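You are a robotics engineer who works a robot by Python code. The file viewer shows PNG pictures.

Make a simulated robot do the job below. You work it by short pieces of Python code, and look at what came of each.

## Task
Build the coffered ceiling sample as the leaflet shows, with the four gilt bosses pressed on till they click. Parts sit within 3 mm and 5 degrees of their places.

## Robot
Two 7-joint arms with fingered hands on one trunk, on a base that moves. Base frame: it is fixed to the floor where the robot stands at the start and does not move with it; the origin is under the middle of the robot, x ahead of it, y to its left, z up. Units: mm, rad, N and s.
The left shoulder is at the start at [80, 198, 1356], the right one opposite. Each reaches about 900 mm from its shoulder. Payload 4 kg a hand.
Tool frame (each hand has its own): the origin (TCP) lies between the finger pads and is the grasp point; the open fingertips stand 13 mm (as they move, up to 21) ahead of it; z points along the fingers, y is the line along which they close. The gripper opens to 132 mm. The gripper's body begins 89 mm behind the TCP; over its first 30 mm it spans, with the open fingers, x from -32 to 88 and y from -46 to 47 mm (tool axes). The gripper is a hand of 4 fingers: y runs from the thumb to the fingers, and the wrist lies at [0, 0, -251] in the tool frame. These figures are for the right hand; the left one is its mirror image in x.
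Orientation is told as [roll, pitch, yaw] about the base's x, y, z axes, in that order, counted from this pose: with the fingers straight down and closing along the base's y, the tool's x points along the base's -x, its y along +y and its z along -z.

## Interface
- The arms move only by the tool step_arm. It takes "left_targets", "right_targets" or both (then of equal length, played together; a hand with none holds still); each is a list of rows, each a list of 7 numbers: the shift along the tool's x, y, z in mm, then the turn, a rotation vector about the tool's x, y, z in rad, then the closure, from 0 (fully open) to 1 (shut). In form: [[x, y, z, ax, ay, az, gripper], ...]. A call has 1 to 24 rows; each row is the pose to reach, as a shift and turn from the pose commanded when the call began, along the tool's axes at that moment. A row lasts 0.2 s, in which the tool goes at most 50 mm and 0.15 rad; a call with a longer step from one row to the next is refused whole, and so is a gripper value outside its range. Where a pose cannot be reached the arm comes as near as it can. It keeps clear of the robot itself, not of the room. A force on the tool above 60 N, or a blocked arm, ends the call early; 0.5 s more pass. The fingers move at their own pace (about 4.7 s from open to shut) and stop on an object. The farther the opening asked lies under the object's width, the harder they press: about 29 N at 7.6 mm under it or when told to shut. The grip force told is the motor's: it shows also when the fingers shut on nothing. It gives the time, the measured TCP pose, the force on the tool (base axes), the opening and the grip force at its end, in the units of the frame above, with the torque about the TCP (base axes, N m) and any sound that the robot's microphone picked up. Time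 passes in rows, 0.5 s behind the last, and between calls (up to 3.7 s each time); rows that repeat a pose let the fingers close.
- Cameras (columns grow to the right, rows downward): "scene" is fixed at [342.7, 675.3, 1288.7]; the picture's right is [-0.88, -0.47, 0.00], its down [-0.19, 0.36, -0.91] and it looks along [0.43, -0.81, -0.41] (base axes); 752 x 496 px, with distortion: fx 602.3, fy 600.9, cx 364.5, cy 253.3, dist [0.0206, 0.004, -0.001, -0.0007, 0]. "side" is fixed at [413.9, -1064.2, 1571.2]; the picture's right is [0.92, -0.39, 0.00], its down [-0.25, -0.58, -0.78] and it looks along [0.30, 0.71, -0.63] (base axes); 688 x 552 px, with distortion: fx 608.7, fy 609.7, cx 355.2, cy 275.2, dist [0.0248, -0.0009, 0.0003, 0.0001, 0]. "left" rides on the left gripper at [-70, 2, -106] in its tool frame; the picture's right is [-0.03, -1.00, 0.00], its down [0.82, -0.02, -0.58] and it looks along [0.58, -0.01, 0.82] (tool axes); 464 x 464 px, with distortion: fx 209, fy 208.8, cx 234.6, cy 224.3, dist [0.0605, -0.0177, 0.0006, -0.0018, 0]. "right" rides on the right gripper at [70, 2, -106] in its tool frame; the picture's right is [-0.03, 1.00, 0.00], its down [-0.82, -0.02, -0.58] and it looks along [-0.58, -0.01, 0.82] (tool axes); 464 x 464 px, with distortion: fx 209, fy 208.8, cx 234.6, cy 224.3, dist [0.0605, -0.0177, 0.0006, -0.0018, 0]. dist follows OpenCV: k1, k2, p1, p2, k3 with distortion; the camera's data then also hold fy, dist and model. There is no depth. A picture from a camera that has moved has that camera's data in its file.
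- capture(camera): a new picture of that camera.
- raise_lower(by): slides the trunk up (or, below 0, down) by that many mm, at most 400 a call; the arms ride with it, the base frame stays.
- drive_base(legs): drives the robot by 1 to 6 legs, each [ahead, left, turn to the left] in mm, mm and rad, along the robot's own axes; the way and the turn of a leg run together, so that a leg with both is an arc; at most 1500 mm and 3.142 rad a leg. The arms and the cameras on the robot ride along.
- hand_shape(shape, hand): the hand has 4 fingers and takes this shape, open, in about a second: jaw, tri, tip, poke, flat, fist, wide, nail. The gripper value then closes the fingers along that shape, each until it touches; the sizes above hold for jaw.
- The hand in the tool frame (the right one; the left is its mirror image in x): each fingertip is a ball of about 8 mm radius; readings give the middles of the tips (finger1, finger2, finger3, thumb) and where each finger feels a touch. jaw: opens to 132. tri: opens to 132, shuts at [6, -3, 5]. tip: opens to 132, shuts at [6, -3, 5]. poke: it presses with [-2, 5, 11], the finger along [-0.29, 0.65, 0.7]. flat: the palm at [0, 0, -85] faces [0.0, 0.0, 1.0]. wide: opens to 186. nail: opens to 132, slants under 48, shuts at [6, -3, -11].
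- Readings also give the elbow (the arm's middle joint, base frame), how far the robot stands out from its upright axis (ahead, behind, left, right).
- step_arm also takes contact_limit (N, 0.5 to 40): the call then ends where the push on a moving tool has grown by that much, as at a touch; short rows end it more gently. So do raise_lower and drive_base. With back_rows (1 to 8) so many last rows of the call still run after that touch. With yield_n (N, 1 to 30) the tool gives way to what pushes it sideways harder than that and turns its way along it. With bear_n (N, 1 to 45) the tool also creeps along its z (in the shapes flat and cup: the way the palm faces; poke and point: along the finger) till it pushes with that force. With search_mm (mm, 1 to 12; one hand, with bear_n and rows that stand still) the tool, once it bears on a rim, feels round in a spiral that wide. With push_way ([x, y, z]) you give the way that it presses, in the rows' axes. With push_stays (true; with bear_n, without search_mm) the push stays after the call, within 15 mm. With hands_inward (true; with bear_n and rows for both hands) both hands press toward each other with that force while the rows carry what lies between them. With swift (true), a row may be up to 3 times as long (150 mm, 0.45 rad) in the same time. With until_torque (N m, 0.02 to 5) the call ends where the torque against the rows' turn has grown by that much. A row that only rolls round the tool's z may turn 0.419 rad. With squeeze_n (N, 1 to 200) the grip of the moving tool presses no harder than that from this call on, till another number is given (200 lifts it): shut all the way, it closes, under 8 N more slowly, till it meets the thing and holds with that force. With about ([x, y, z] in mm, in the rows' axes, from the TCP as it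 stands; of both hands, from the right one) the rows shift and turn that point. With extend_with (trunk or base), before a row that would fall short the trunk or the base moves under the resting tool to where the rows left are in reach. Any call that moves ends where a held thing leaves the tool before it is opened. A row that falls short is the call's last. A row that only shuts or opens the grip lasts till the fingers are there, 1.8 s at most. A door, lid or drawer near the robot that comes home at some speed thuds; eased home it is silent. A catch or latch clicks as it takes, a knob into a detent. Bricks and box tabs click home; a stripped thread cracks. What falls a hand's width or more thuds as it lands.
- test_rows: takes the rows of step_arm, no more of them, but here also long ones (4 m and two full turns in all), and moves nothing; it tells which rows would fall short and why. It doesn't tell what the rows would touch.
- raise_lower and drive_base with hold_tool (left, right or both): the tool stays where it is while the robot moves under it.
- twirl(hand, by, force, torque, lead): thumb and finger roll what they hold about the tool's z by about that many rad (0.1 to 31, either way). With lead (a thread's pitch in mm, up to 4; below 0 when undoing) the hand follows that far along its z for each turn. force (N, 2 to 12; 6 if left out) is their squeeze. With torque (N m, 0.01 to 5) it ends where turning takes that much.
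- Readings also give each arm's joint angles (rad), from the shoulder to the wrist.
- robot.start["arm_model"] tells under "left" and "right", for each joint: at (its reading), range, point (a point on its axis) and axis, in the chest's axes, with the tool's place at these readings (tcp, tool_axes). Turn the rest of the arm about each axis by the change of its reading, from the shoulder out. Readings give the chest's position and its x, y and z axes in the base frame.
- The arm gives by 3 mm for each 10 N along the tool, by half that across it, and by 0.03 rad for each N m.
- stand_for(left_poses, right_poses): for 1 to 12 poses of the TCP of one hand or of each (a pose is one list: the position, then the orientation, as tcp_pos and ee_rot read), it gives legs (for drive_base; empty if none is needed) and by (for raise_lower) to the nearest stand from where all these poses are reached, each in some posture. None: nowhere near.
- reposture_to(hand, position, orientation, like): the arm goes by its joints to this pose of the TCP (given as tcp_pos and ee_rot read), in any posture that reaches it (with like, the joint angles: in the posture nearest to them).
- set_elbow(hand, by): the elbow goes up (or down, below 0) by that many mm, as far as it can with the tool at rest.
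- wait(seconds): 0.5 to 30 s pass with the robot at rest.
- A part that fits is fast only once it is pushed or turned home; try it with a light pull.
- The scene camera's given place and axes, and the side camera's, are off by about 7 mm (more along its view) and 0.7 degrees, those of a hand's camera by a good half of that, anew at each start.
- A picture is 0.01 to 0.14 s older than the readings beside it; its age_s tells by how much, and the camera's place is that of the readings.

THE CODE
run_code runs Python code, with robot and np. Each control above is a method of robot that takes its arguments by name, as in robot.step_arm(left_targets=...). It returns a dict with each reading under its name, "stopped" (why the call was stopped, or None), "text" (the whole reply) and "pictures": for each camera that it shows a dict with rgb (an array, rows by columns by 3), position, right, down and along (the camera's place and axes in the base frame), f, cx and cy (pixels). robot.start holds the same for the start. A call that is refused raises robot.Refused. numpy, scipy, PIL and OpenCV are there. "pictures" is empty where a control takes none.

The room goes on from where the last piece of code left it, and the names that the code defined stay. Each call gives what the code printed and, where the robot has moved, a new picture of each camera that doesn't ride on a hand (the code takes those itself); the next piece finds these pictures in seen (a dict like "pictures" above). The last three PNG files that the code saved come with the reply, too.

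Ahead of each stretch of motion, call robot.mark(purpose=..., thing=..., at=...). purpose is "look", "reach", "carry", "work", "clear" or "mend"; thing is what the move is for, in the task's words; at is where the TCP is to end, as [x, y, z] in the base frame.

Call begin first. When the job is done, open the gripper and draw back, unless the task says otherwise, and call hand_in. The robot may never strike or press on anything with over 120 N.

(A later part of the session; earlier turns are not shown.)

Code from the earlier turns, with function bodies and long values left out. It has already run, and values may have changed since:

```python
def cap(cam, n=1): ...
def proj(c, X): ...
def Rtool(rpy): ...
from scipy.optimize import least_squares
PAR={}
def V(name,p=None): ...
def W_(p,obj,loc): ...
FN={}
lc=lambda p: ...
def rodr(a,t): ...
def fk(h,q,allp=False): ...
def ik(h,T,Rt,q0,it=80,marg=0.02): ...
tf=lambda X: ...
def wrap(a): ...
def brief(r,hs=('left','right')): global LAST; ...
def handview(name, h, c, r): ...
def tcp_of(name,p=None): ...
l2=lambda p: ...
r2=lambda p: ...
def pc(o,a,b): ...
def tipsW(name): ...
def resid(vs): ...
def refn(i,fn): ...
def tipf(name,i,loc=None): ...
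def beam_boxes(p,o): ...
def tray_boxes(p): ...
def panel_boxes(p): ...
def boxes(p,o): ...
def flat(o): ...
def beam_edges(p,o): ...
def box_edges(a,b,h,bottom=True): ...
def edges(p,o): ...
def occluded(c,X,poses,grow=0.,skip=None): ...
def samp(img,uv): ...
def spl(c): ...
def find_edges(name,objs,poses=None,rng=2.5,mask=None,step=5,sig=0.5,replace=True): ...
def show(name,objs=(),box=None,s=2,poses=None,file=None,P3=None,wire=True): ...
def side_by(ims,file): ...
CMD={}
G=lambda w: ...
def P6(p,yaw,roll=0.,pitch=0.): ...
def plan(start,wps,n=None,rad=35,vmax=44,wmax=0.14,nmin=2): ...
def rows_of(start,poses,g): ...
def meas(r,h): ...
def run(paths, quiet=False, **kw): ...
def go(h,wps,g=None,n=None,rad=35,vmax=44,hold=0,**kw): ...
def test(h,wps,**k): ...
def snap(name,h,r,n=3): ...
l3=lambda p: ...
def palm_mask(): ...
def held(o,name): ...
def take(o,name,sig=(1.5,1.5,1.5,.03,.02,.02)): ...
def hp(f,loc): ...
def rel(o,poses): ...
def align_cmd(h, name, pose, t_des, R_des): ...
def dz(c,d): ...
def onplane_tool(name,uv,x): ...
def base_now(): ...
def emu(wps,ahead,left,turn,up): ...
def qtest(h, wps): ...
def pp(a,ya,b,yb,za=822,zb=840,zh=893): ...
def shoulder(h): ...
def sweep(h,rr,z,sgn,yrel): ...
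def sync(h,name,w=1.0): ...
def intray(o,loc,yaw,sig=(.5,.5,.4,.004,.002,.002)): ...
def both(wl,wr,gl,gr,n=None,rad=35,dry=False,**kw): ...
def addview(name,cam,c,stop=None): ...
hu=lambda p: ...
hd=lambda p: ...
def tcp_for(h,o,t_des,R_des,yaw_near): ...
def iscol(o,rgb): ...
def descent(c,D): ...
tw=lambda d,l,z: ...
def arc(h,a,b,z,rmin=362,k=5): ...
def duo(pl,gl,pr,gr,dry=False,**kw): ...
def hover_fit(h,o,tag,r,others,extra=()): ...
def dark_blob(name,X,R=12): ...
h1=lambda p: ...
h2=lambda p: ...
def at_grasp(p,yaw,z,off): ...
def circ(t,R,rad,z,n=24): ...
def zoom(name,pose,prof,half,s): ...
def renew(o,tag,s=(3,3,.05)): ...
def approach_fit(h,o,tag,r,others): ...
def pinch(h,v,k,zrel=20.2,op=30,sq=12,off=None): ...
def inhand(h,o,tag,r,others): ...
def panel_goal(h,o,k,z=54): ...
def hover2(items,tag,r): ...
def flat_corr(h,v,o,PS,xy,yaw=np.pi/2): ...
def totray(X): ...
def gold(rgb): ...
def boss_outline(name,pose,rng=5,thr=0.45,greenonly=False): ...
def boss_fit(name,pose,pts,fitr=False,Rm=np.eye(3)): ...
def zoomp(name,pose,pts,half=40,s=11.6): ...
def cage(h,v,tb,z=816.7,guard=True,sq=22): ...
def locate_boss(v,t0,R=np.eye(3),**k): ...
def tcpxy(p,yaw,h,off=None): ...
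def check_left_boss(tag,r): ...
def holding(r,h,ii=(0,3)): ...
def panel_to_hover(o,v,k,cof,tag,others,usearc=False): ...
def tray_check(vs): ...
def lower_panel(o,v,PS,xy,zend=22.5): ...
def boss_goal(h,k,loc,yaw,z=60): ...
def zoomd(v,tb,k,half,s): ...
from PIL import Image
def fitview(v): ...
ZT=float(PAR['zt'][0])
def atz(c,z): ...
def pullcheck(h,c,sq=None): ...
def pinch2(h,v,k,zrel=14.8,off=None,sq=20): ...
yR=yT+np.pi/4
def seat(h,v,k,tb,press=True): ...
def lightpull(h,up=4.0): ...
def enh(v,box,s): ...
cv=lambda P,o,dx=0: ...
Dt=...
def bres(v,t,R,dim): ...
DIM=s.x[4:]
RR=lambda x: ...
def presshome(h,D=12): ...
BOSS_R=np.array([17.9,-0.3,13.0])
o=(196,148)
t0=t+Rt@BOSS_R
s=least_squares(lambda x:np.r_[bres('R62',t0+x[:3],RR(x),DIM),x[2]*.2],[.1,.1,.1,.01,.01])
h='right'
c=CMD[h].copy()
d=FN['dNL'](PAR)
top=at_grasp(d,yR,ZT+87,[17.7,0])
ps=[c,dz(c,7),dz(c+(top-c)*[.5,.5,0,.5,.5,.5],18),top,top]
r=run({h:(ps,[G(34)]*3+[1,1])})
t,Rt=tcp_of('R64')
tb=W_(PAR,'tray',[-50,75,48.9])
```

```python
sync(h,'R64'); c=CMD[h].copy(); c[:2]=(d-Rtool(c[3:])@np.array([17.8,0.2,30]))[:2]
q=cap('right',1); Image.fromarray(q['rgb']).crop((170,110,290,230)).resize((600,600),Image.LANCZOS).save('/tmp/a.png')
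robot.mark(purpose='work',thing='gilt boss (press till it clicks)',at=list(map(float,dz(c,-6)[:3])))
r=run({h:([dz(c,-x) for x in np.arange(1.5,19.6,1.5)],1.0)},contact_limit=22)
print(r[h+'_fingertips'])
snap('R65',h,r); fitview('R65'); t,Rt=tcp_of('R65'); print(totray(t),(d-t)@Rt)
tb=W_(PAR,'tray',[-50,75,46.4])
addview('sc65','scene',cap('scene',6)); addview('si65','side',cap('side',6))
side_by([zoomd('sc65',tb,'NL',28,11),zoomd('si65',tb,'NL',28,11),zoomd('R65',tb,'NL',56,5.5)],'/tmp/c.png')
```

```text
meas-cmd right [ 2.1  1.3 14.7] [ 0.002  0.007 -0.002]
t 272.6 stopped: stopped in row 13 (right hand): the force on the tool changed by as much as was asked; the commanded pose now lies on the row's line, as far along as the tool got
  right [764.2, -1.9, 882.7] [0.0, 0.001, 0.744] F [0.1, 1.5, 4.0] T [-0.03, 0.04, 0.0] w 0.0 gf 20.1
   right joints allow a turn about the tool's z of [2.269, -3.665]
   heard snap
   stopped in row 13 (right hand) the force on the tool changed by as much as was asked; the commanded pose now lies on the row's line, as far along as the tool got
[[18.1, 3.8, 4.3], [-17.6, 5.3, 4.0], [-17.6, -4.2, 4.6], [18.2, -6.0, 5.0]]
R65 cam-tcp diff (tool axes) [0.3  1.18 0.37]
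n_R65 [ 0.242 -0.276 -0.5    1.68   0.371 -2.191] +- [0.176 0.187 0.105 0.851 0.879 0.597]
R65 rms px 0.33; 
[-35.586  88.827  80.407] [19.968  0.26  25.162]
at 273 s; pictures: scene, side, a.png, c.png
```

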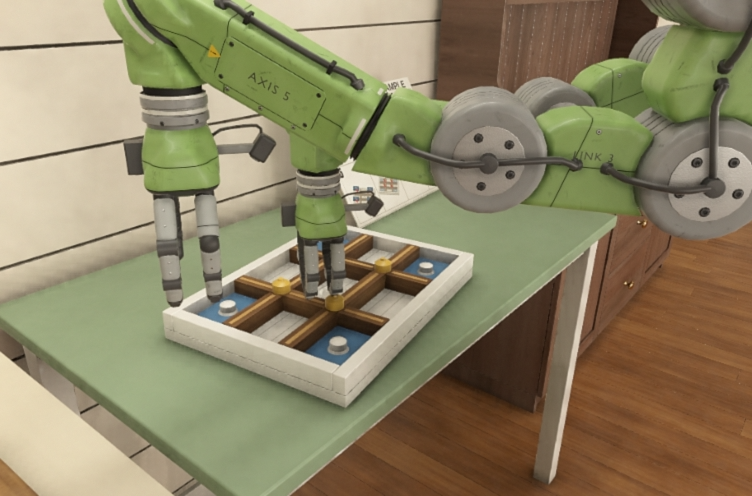

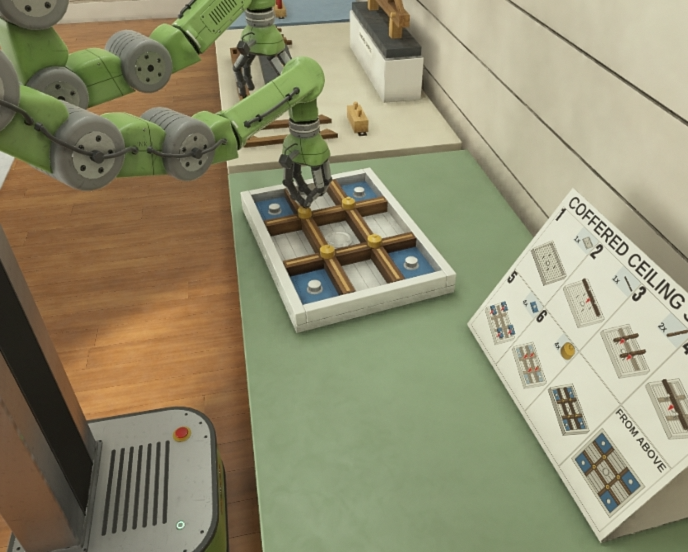

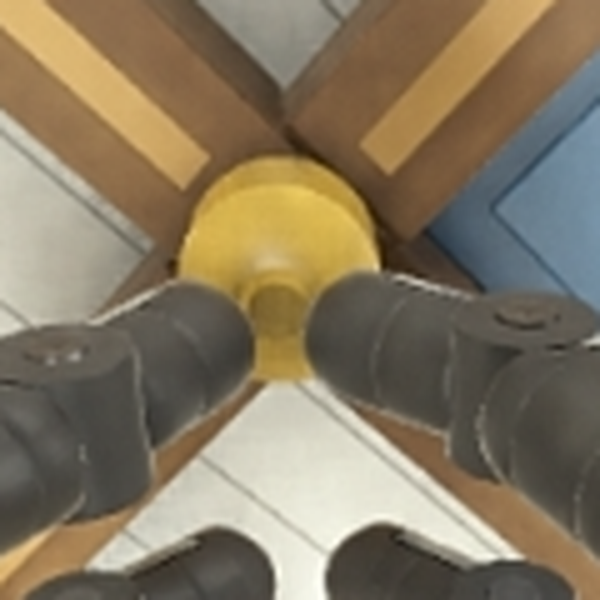

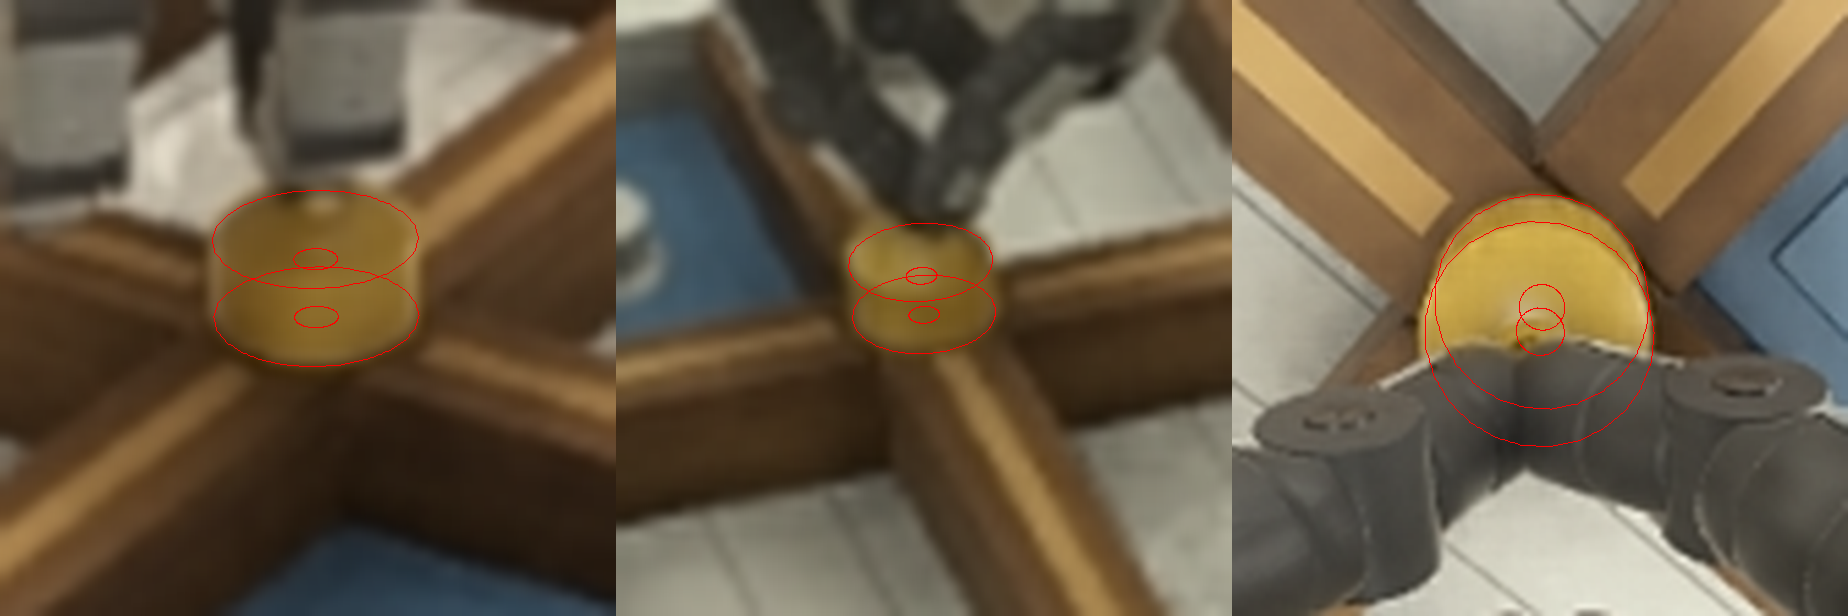

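```python
sync(h,'R65'); g=at_grasp(d,yR,ZT+61,[18,0])
robot.mark(purpose='work',thing='gilt boss (light pull)',at=list(map(float,g[:3])))
r=run({h:([atz(CMD[h],84),atz(CMD[h],84)],[1,G(36)])})
print(r[h+'_gripper_width'])
if r[h+'_gripper_width']>31:
    r=run({h:([atz(g,z) for z in (80,75.5,71,66.5,63,61)],G(36))},contact_limit=4)
    s=CMD[h].copy()
    r=run({h:([s,s],1.0)},squeeze_n=12)
    r=lightpull(h,3)
snap('R66',h,r); fitview('R66'); t,Rt=tcp_of('R66'); print(totray(t),(d-t)@Rt)
addview('sc66','scene',cap('scene',6)); addview('si66','side',cap('side',6))
side_by([zoomd('sc66',tb,'NL',28,11),zoomd('si66',tb,'NL',28,11),zoomd('R66',tb,'NL',40,7.7)],'/tmp/c.png')
```

```text
meas-cmd right [-1.7 -2.2 -3.1] [-0.003 -0.004  0.   ]
t 273.8 stopped: None
  right [762.3, -4.0, 882.6] [-0.001, -0.004, 0.742] F [0.7, -0.2, 0.5] T [0.03, 0.03, 0.01] w 35.4 gf 0.1
   right joints allow a turn about the tool's z of [2.269, -3.665]
35.4
  meas-cmd right [-1.2 -0.3 -0.9] [-0.002  0.     0.005]
t 275.7 stopped: stopped in row 6 (right hand): the force on the tool changed by as much as was asked; the commanded pose now lies on the row's line, as far along as the tool got
  right [761.1, -3.1, 861.8] [-0.002, 0.0, 0.753] F [0.2, 1.3, 0.6] T [0.02, 0.01, -0.02] w 36.2 gf 0.1
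   right_touch [None, None, [-17.2, -25.0, 14.5], None]
   right joints allow a turn about the tool's z of [2.269, -3.84]
   stopped in row 6 (right hand) the force on the tool changed by as much as was asked; the commanded pose now lies on the row's line, as far along as the tool got
  meas-cmd right [-1.5 -1.3  0.4] [0. 0. 0.]
t 277.9 stopped: None
  right [759.6, -4.4, 862.2] [-0.002, 0.0, 0.753] F [0.4, 0.1, -0.7] T [0.0, -0.02, -0.01] w 16.1 gf 11.6
   left_mean force [0.01, -0.12, 0.09]
   right_mean force [0.41, -0.08, 0.75]
   right_touch [[18.1, 14.1, 4.5], None, None, [19.2, -15.0, 5.3]]
   right joints allow a turn about the tool's z of [2.269, -3.84]
  meas-cmd right [-0.5 -1.1 -1.8] [ 0.    -0.002  0.   ]
t 278.8 stopped: None
  right [760.6, -4.2, 863.0] [-0.002, -0.002, 0.753] F [0.7, -0.2, -6.9] T [0.08, -0.09, 0.01] w 15.4 gf 12.4
   left_mean force [0.04, -0.18, -0.14]
   right_mean force [-0.61, -0.78, -5.29]
   right_touch [[17.7, 13.3, 5.1], None, None, [17.9, -14.1, 4.2]]
   right joints allow a turn about the tool's z of [2.269, -3.84]
R66 cam-tcp diff (tool axes) [-0.27 -0.8   0.26]
n_R66 [-0.63  -0.4    0.326  0.9    1.026 -0.975] +- [0.145 0.159 0.121 0.933 0.807 0.718]
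R66 rms px 0.3; 
[-39.186  85.716  61.52 ] [15.235  0.14   6.244]
at 279 s; pictures: scene, side, c.png
```

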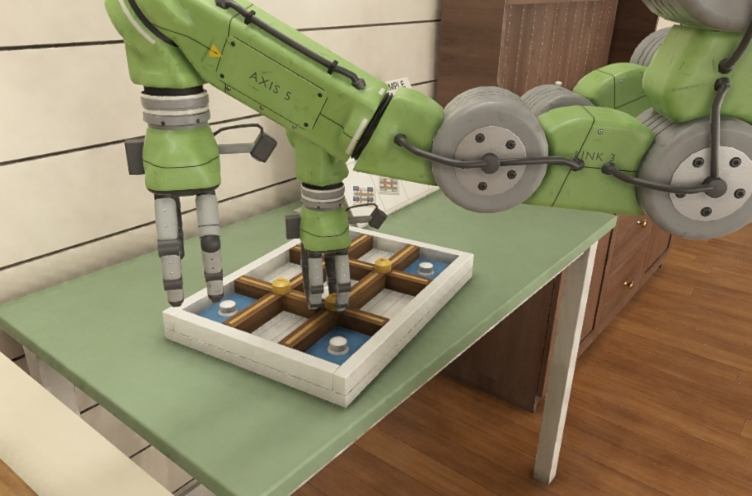

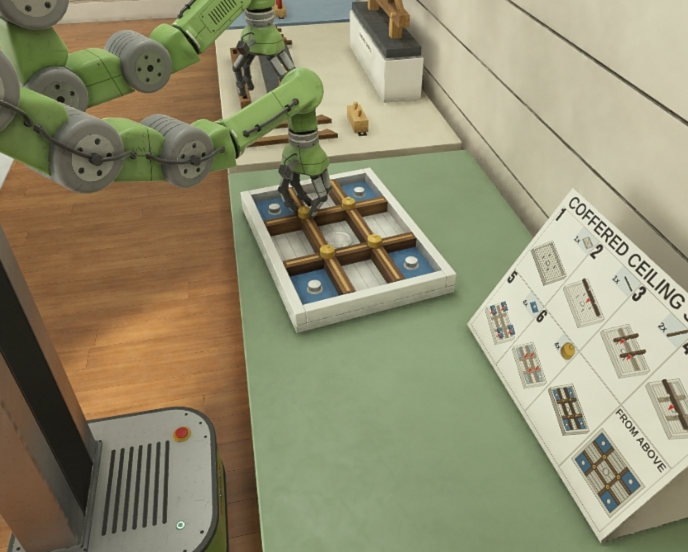

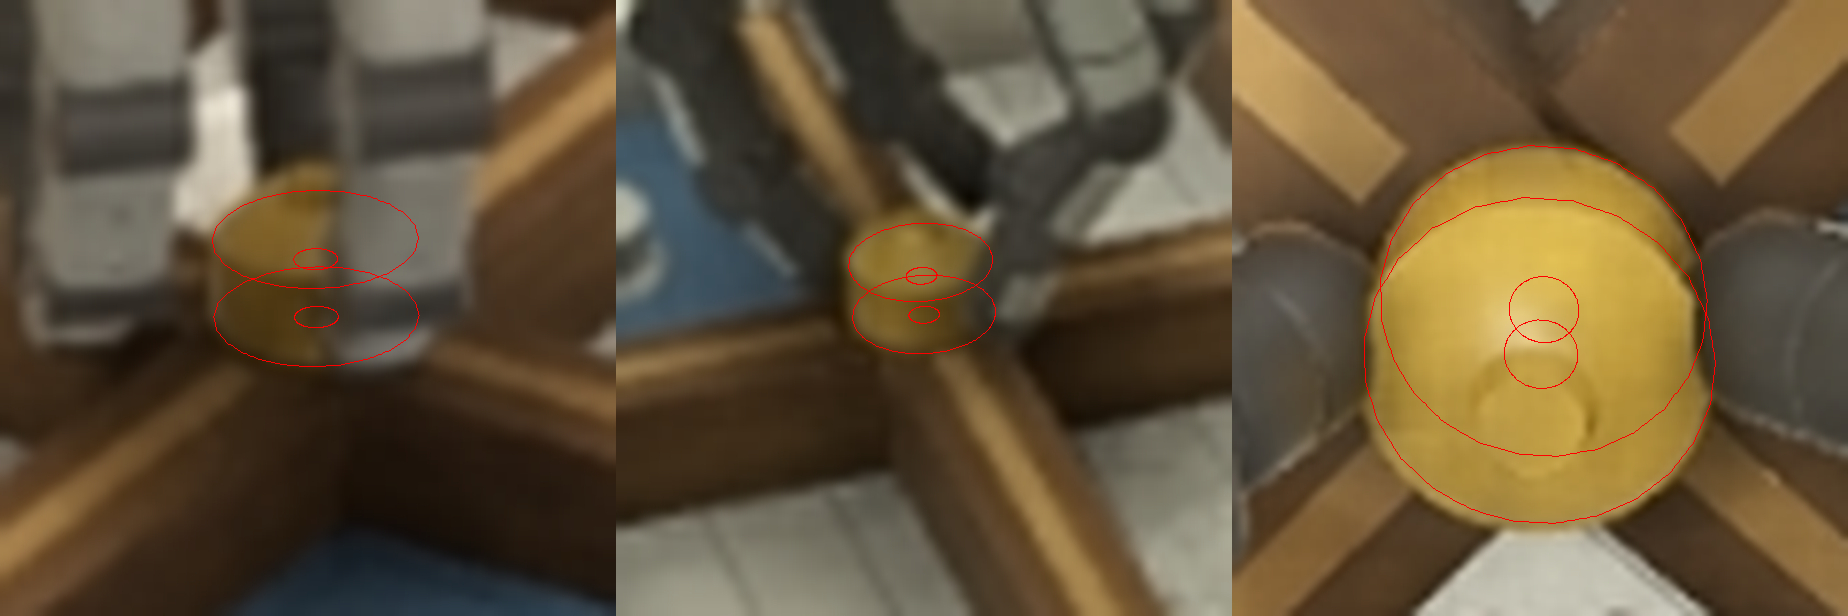

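```python
cr=CMD[h].copy(); ok=None
for p in ([560,-200,1010],[580,-220,1010],[600,-240,1010],[620,-260,1000]):
    ps=plan(cr,[dz(cr,80),P6(p,yR)],rad=45)
    t=robot.test_rows(right_targets=rows_of(cr,ps,.5))['text']; print(p,t[:120])
    if t.startswith('every'): ok=p; break
robot.mark(purpose='clear',thing='coffered ceiling sample',at=list(map(float,ok)))
r=run({h:([cr],G(35))})
if r[h+'_gripper_width']>30:
    r=run({h:(ps,np.interp(np.arange(len(ps)),[0,2,len(ps)-1],[G(35),G(35),G(90)]))})
snap('R67','right',r,4); snap('L67','left',r,2); addview('sc67','scene',cap('scene',12)); addview('si67','side',cap('side',12))
show('sc67',(),(150,205,490,415),4.5,file='/tmp/a.png'); show('si67',(),(228,155,468,345),6,file='/tmp/b.png'); show('R67',(),None,2.5,file='/tmp/c.png')
```

```text
[560, -200, 1010] right hand would fall short: row 8, 9, 10 (row 8: joint 3, 6 at its end (1 is at the shoulder); short by 18.0 mm and 0.0
[580, -220, 1010] right hand would fall short: row 8, 9, 10 (row 8: joint 3, 6 at its end (1 is at the shoulder); short by 11.0 mm and 0.0
[600, -240, 1010] right hand would fall short: row 9, 10, 11 (row 9: joint 3, 6 at its end (1 is at the shoulder); short by 7.0 mm and 0.0
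[620, -260, 1000] right hand would fall short: row 11 (row 11: joint 3, 6 at its end (1 is at the shoulder); short by 14.0 mm and 0.0 rad;
Traceback (most recent call last):
  File "code98", line 6, in <module>
    robot.mark(purpose='clear',thing='coffered ceiling sample',at=list(map(float,ok)))
                                                                       ~~~^^^^^^^^^^
TypeError: 'NoneType' object is not iterable
at 279 s; pictures: scene, side
```

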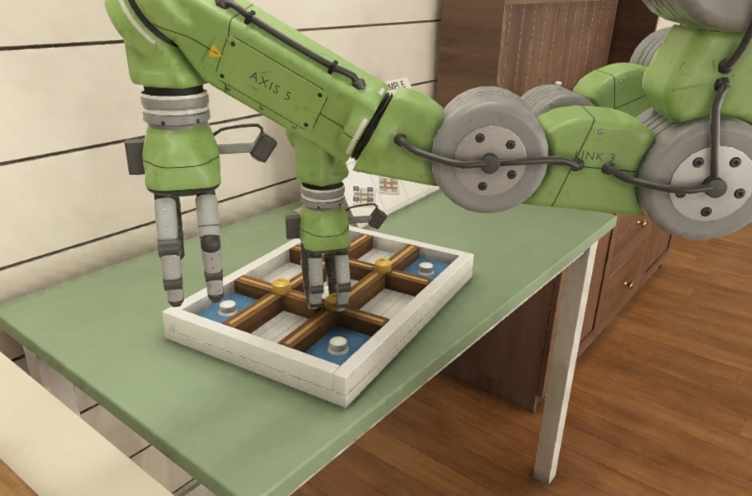

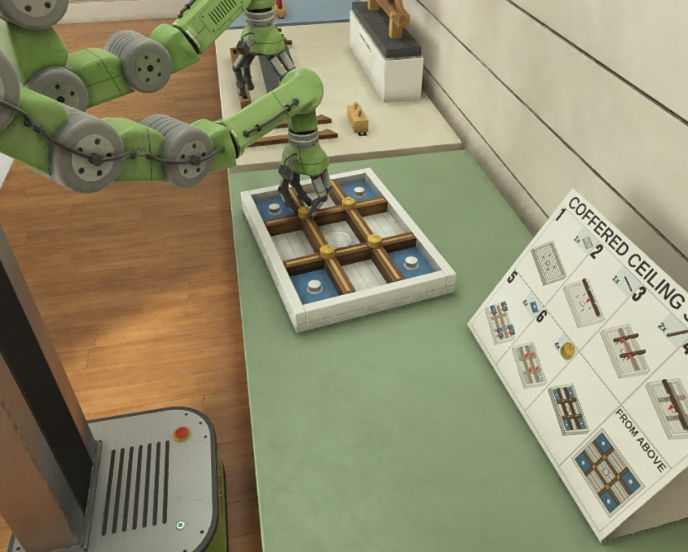

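```python
ok=None
for p,pt in (([590,-210,1000],-.25),([610,-220,1000],-.3),([640,-230,1000],-.3),([680,-200,1000],-.1)):
    ps=plan(cr,[dz(cr,80),P6(p,yR,0,pt)],rad=45)
    t=robot.test_rows(right_targets=rows_of(cr,ps,.5))['text']; print(p,t[:120])
    if t.startswith('every'): ok=p; break
if ok:
    robot.mark(purpose='clear',thing='coffered ceiling sample',at=list(map(float,ok)))
    r=run({h:([cr],G(35))})
    if r[h+'_gripper_width']>30:
        r=run({h:(ps,np.interp(np.arange(len(ps)),[0,2,len(ps)-1],[G(35),G(35),G(90)]))})
    snap('R67','right',r,4); snap('L67','left',r,2); addview('sc67','scene',cap('scene',12)); addview('si67','side',cap('side',12))
    show('sc67',(),(150,205,490,415),4.5,file='/tmp/a.png'); show('si67',(),(228,155,468,345),6,file='/tmp/b.png'); show('R67',(),None,2.5,file='/tmp/c.png')
```

```text
[590, -210, 1000] every row is in reach
right fingertips at the last pose, as now bent (base frame): [[564.0, -208.0, 990.0], [599.0, -194
  meas-cmd right [-0.7 -1.  -1.6] [0. 0. 0.]
t 280.7 stopped: None
  right [760.4, -4.1, 863.2] [-0.002, 0.0, 0.753] F [0.1, -0.6, -0.4] T [-0.01, 0.01, -0.04] w 35.3 gf 0.1
   left_mean force [-0.1, -0.18, -0.03]
   right_mean force [-0.06, -0.18, -1.02]
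   right joints allow a turn about the tool's z of [2.269, -3.84]
  meas-cmd right [-0.6 -1.1 -0.4] [-0.006 -0.006  0.005]
t 283.6 stopped: None
  right [589.4, -211.1, 999.6] [-0.006, -0.256, 0.753] F [1.4, 0.4, 0.1] T [0.0, 0.03, -0.04] w 86.6 gf 0.2
   right joints allow a turn about the tool's z of [3.142, -2.967]
R67 cam-tcp diff (tool axes) [ 0.57 -0.23 -1.9 ]
L67 cam-tcp diff (tool axes) [-0.98 -0.32  0.32]
at 284 s; pictures: scene, side, a.png, b.png, c.png
```

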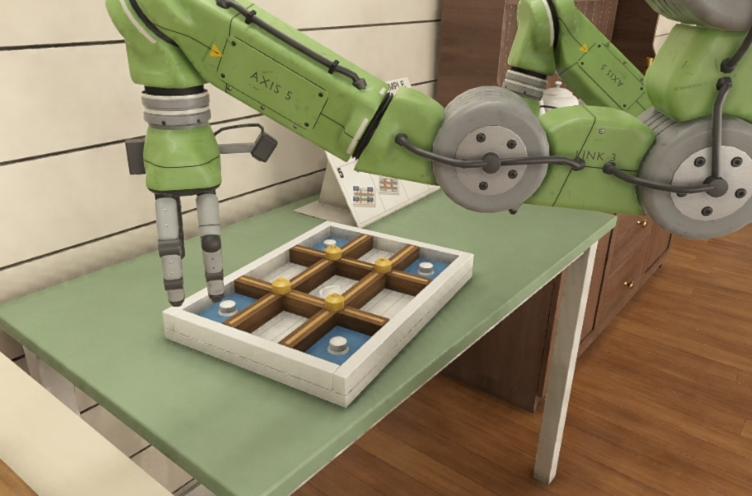

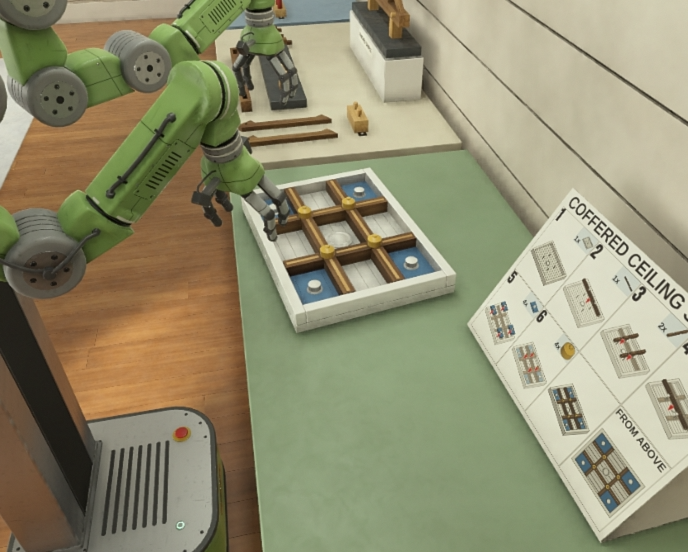

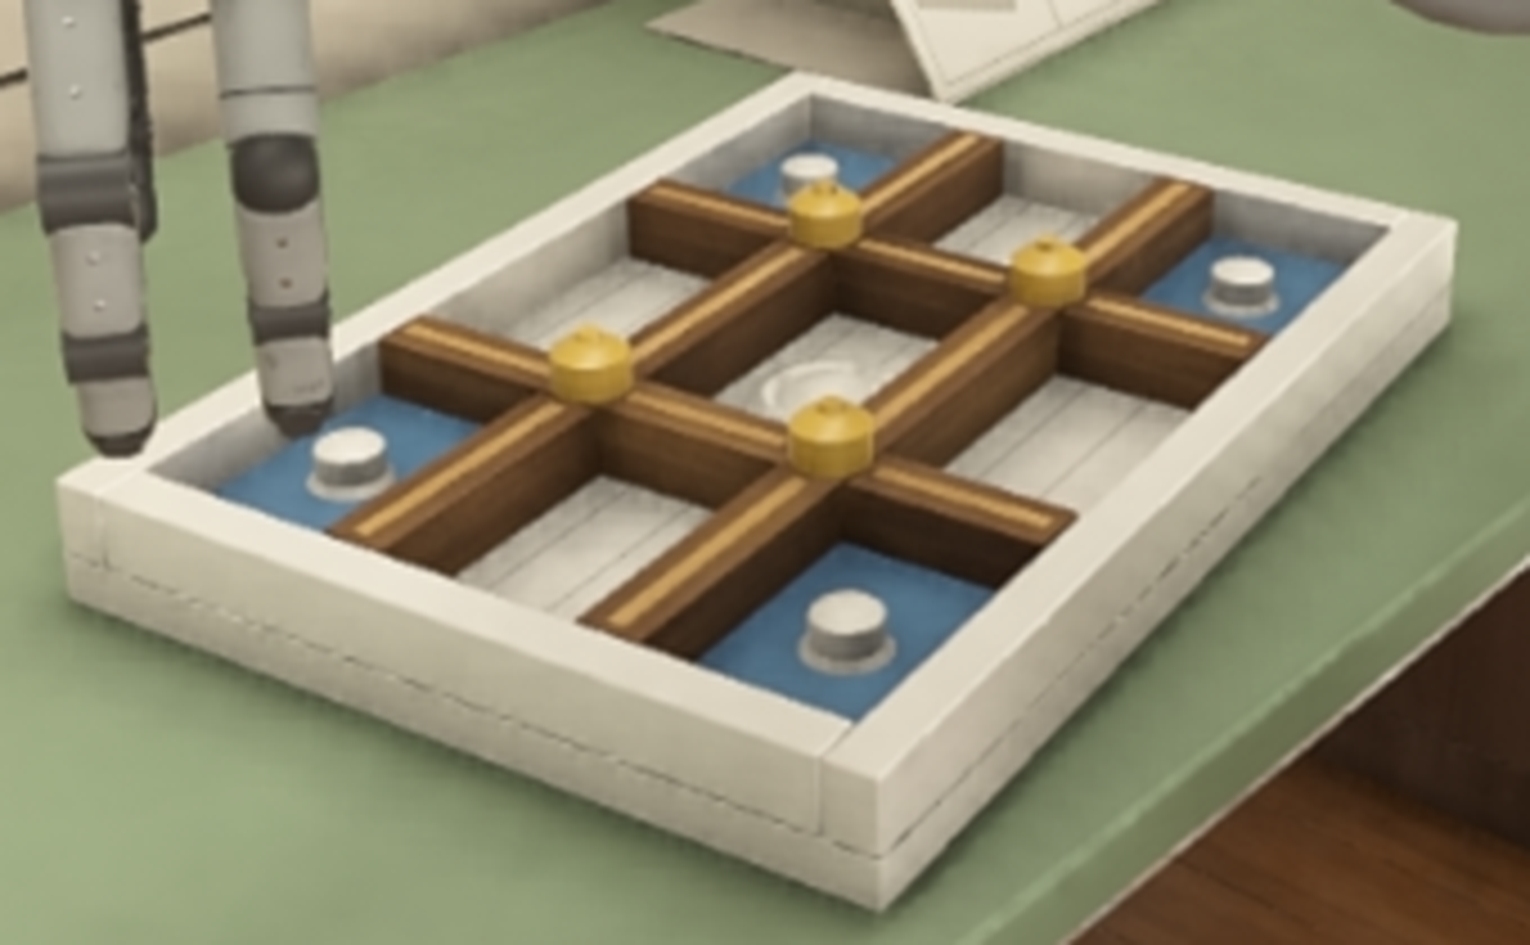

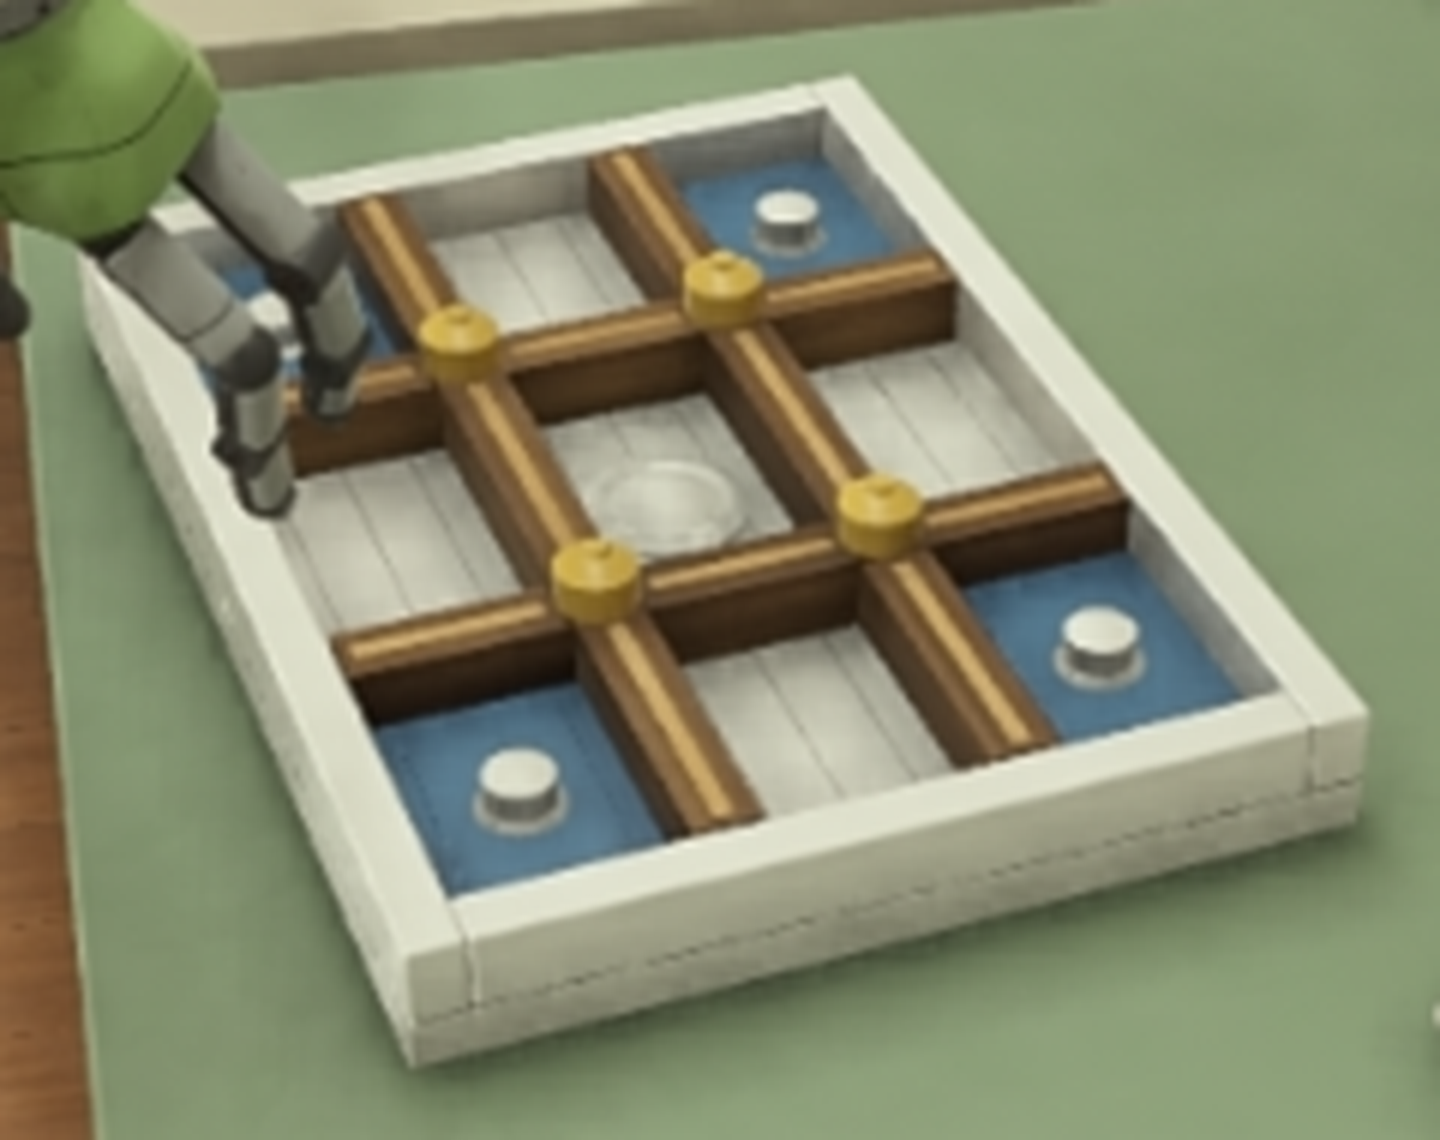

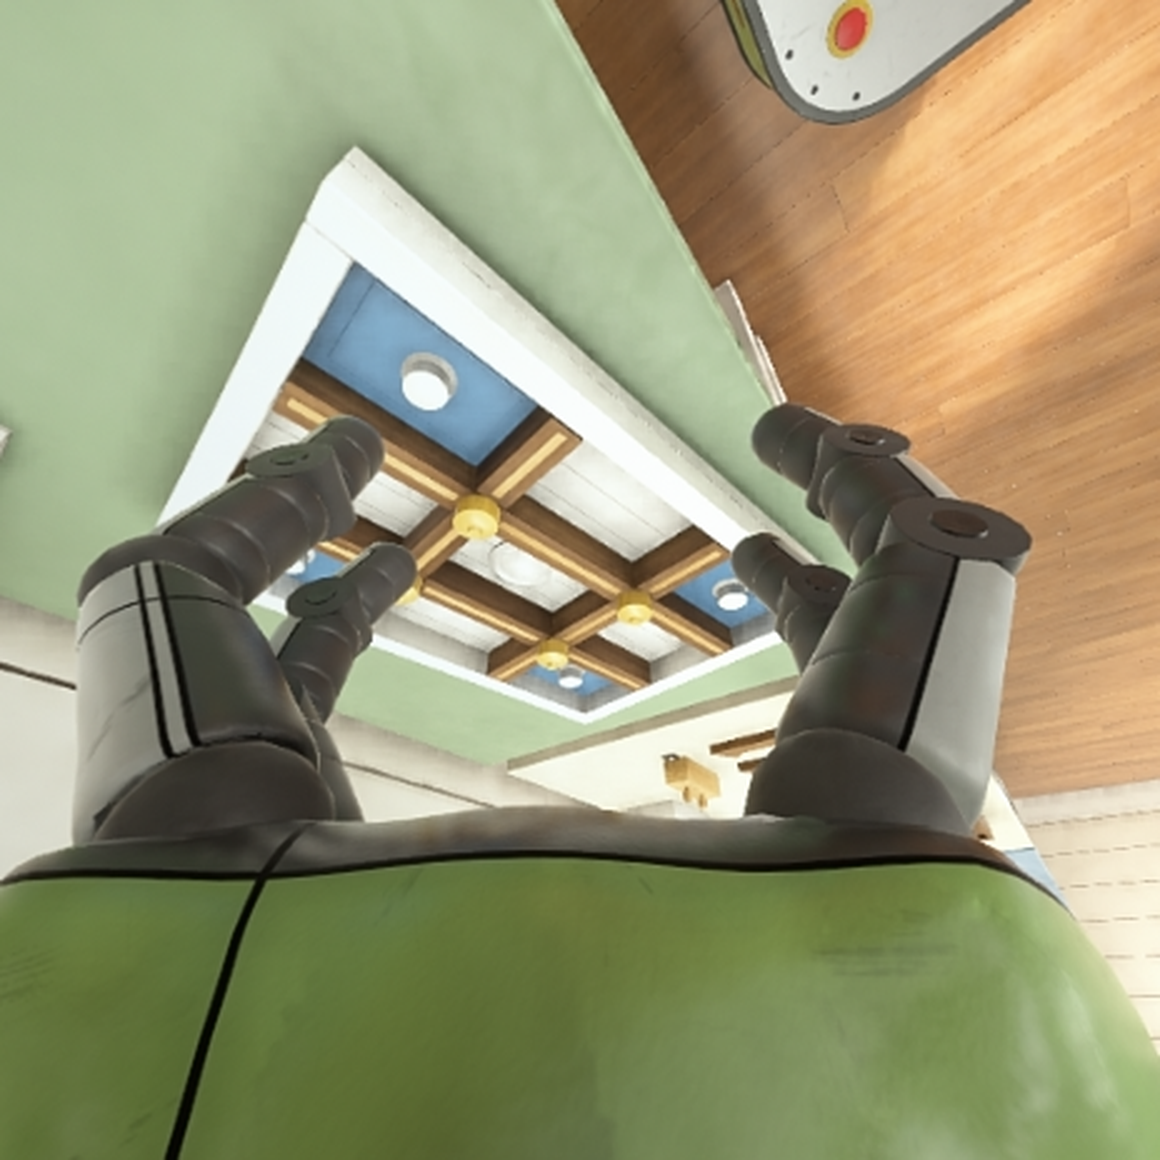

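```python
sc_=lambda u:(np.array(u,float)+.5)/4.5-.5+[150,205]; si_=lambda u:(np.array(u,float)+.5)/6-.5+[228,155]; h2=lambda u:(np.array(u,float)+.5)/2-.5
KN={'FL':[('sc67',sc_((349,445))),('si67',si_((786,205))),('R62',h2((372,588)))],
'FR':[('sc67',sc_((809,165))),('si67',si_((1101,628))),('R52',h2((1048-928,455)))],
'NR':[('sc67',sc_((1242,269))),('si67',si_((518,770)))],
'NL':[('sc67',sc_((847,612))),('R62',h2((678,348))),('R52',h2((1764-928,532)))],
'bFL':[('sc67',sc_((590,326))),('si67',si_((723,255)))],'bFR':[('sc67',sc_((825,182))),('si67',si_((882,479)))],
'bNR':[('sc67',sc_((1048,236))),('si67',si_((595,545)))],'bNL':[('sc67',sc_((830,398))),('si67',si_((459,309)))]}
for k,obs in KN.items():
    s=least_squares(lambda X:np.concatenate([proj(V(v),X)[0]-u for v,u in obs]),W_(PAR,'tray',[0,0,45])); print(k,totray(s.x).round(1),np.abs(s.fun).max().round(2))
print({k:v for k,v in PAR.items() if k[:2] not in('n_','c_') and len(v)<=4})
c=V('si67'); Image.fromarray(c['rgb']).crop((460,180,688,552)).resize((228*4,372*4),Image.LANCZOS).save('/tmp/a.png')
```

```text
FL [ 99.9 144.   40.3] 0.45
FR [  99.9 -142.5   38.4] 1.14
NR [ -99.4 -142.9   40.5] 0.05
NL [-100.1  143.2   38.7] 0.78
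bFL [49.7 74.4 69.6] 0.03
bFR [ 50.1 -75.6  68.9] 0.13
bNR [-49.8 -75.6  68.9] 0.17
bNL [-49.8  75.1  68.9] 0.06
{'zt': array([801.665]), 'tray': array([796.202, -91.889,  -0.038]), 'dsp': array([49.999, 75.   ]), 'bdim': array([ 11.936,  26.348, 197.86 , 138.059]), 'A': array([1074.273,  -41.475,    1.305]), 'B': array([1152.083, -179.575,    1.376]), 'S1': array([893.802, 187.438,  -0.172]), 'S2': array([ 689.626, -550.612,    1.381]), 'kdim': array([19.666, 19.902]), 'bFL': array([1222.327,   92.577,   -0.   ]), 'bNL': array([671.788, 222.642,  -0.   ]), 'bR1': array([ 635.073, -353.85 ,   -0.   ]), 'bR2': array([ 559.505, -375.388,    0.   ]), 'P1': array([ 572.749, -488.407,    1.11 ]), 'P2': array([ 813.351, -449.783,    1.754]), 'P3': array([ 792.926, -616.051,    1.393]), 'P4': array([1018.254, -317.903,    1.132]), 'pdim': array([54.533, 37.029,  4.069]), 'S2n': array([ 639.009, -582.96 ,    1.384]), 'P3b': array([ 792.103, -614.575,    1.395]), 'P424': array([1017.028, -318.215,    1.137]), 'P238': array([ 813.54 , -449.529,    1.753]), 'P142': array([ 572.47 , -489.118,    1.107])}
at 284 s; pictures: a.png
```

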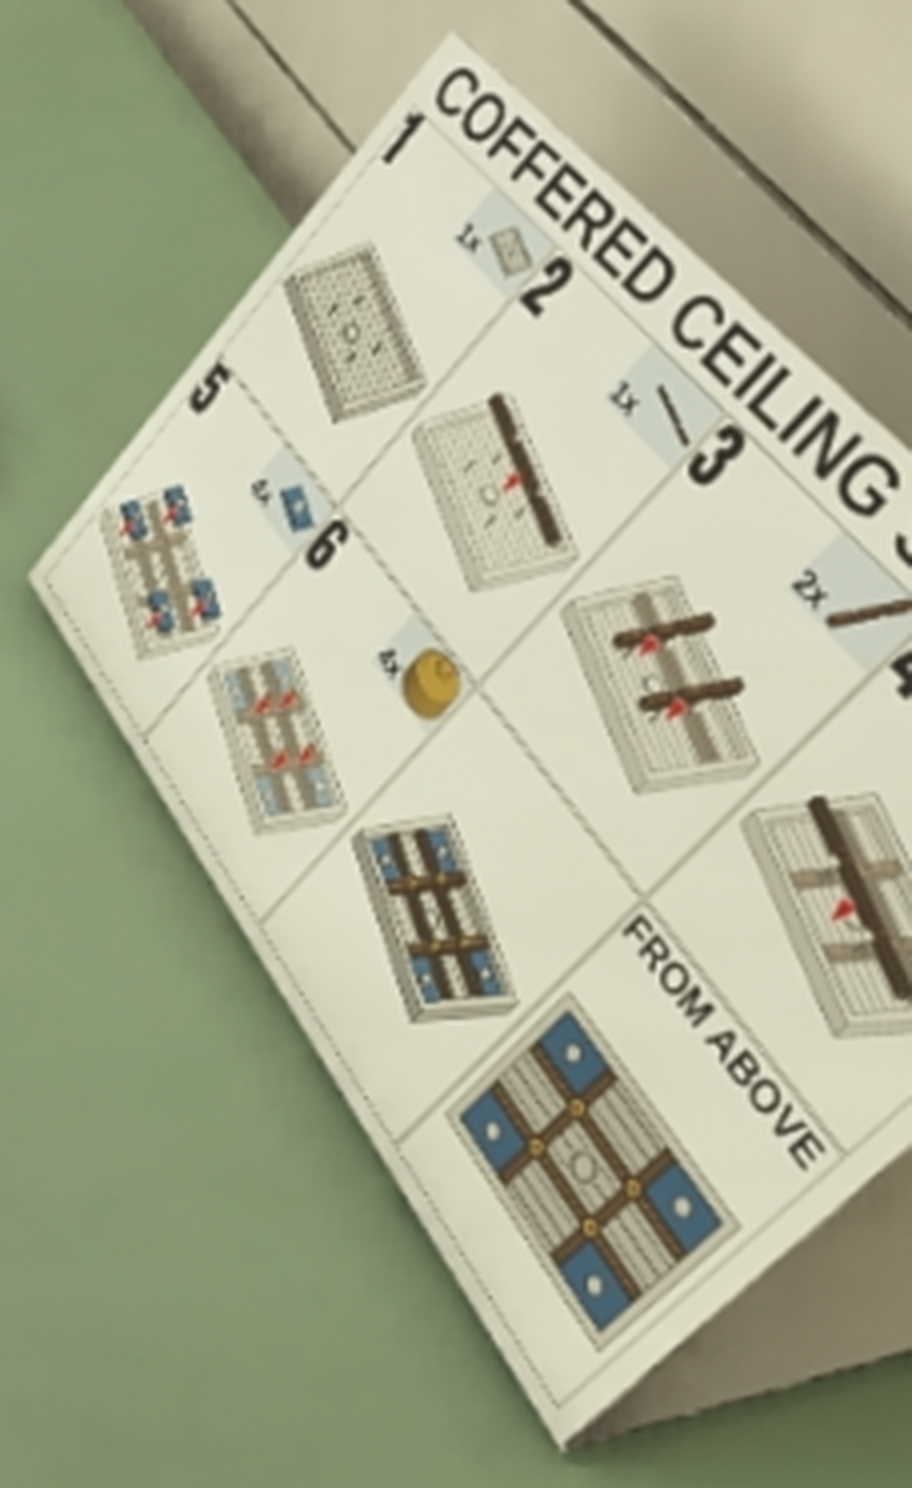

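Request:
hand_in()

```text
Handed in.
```

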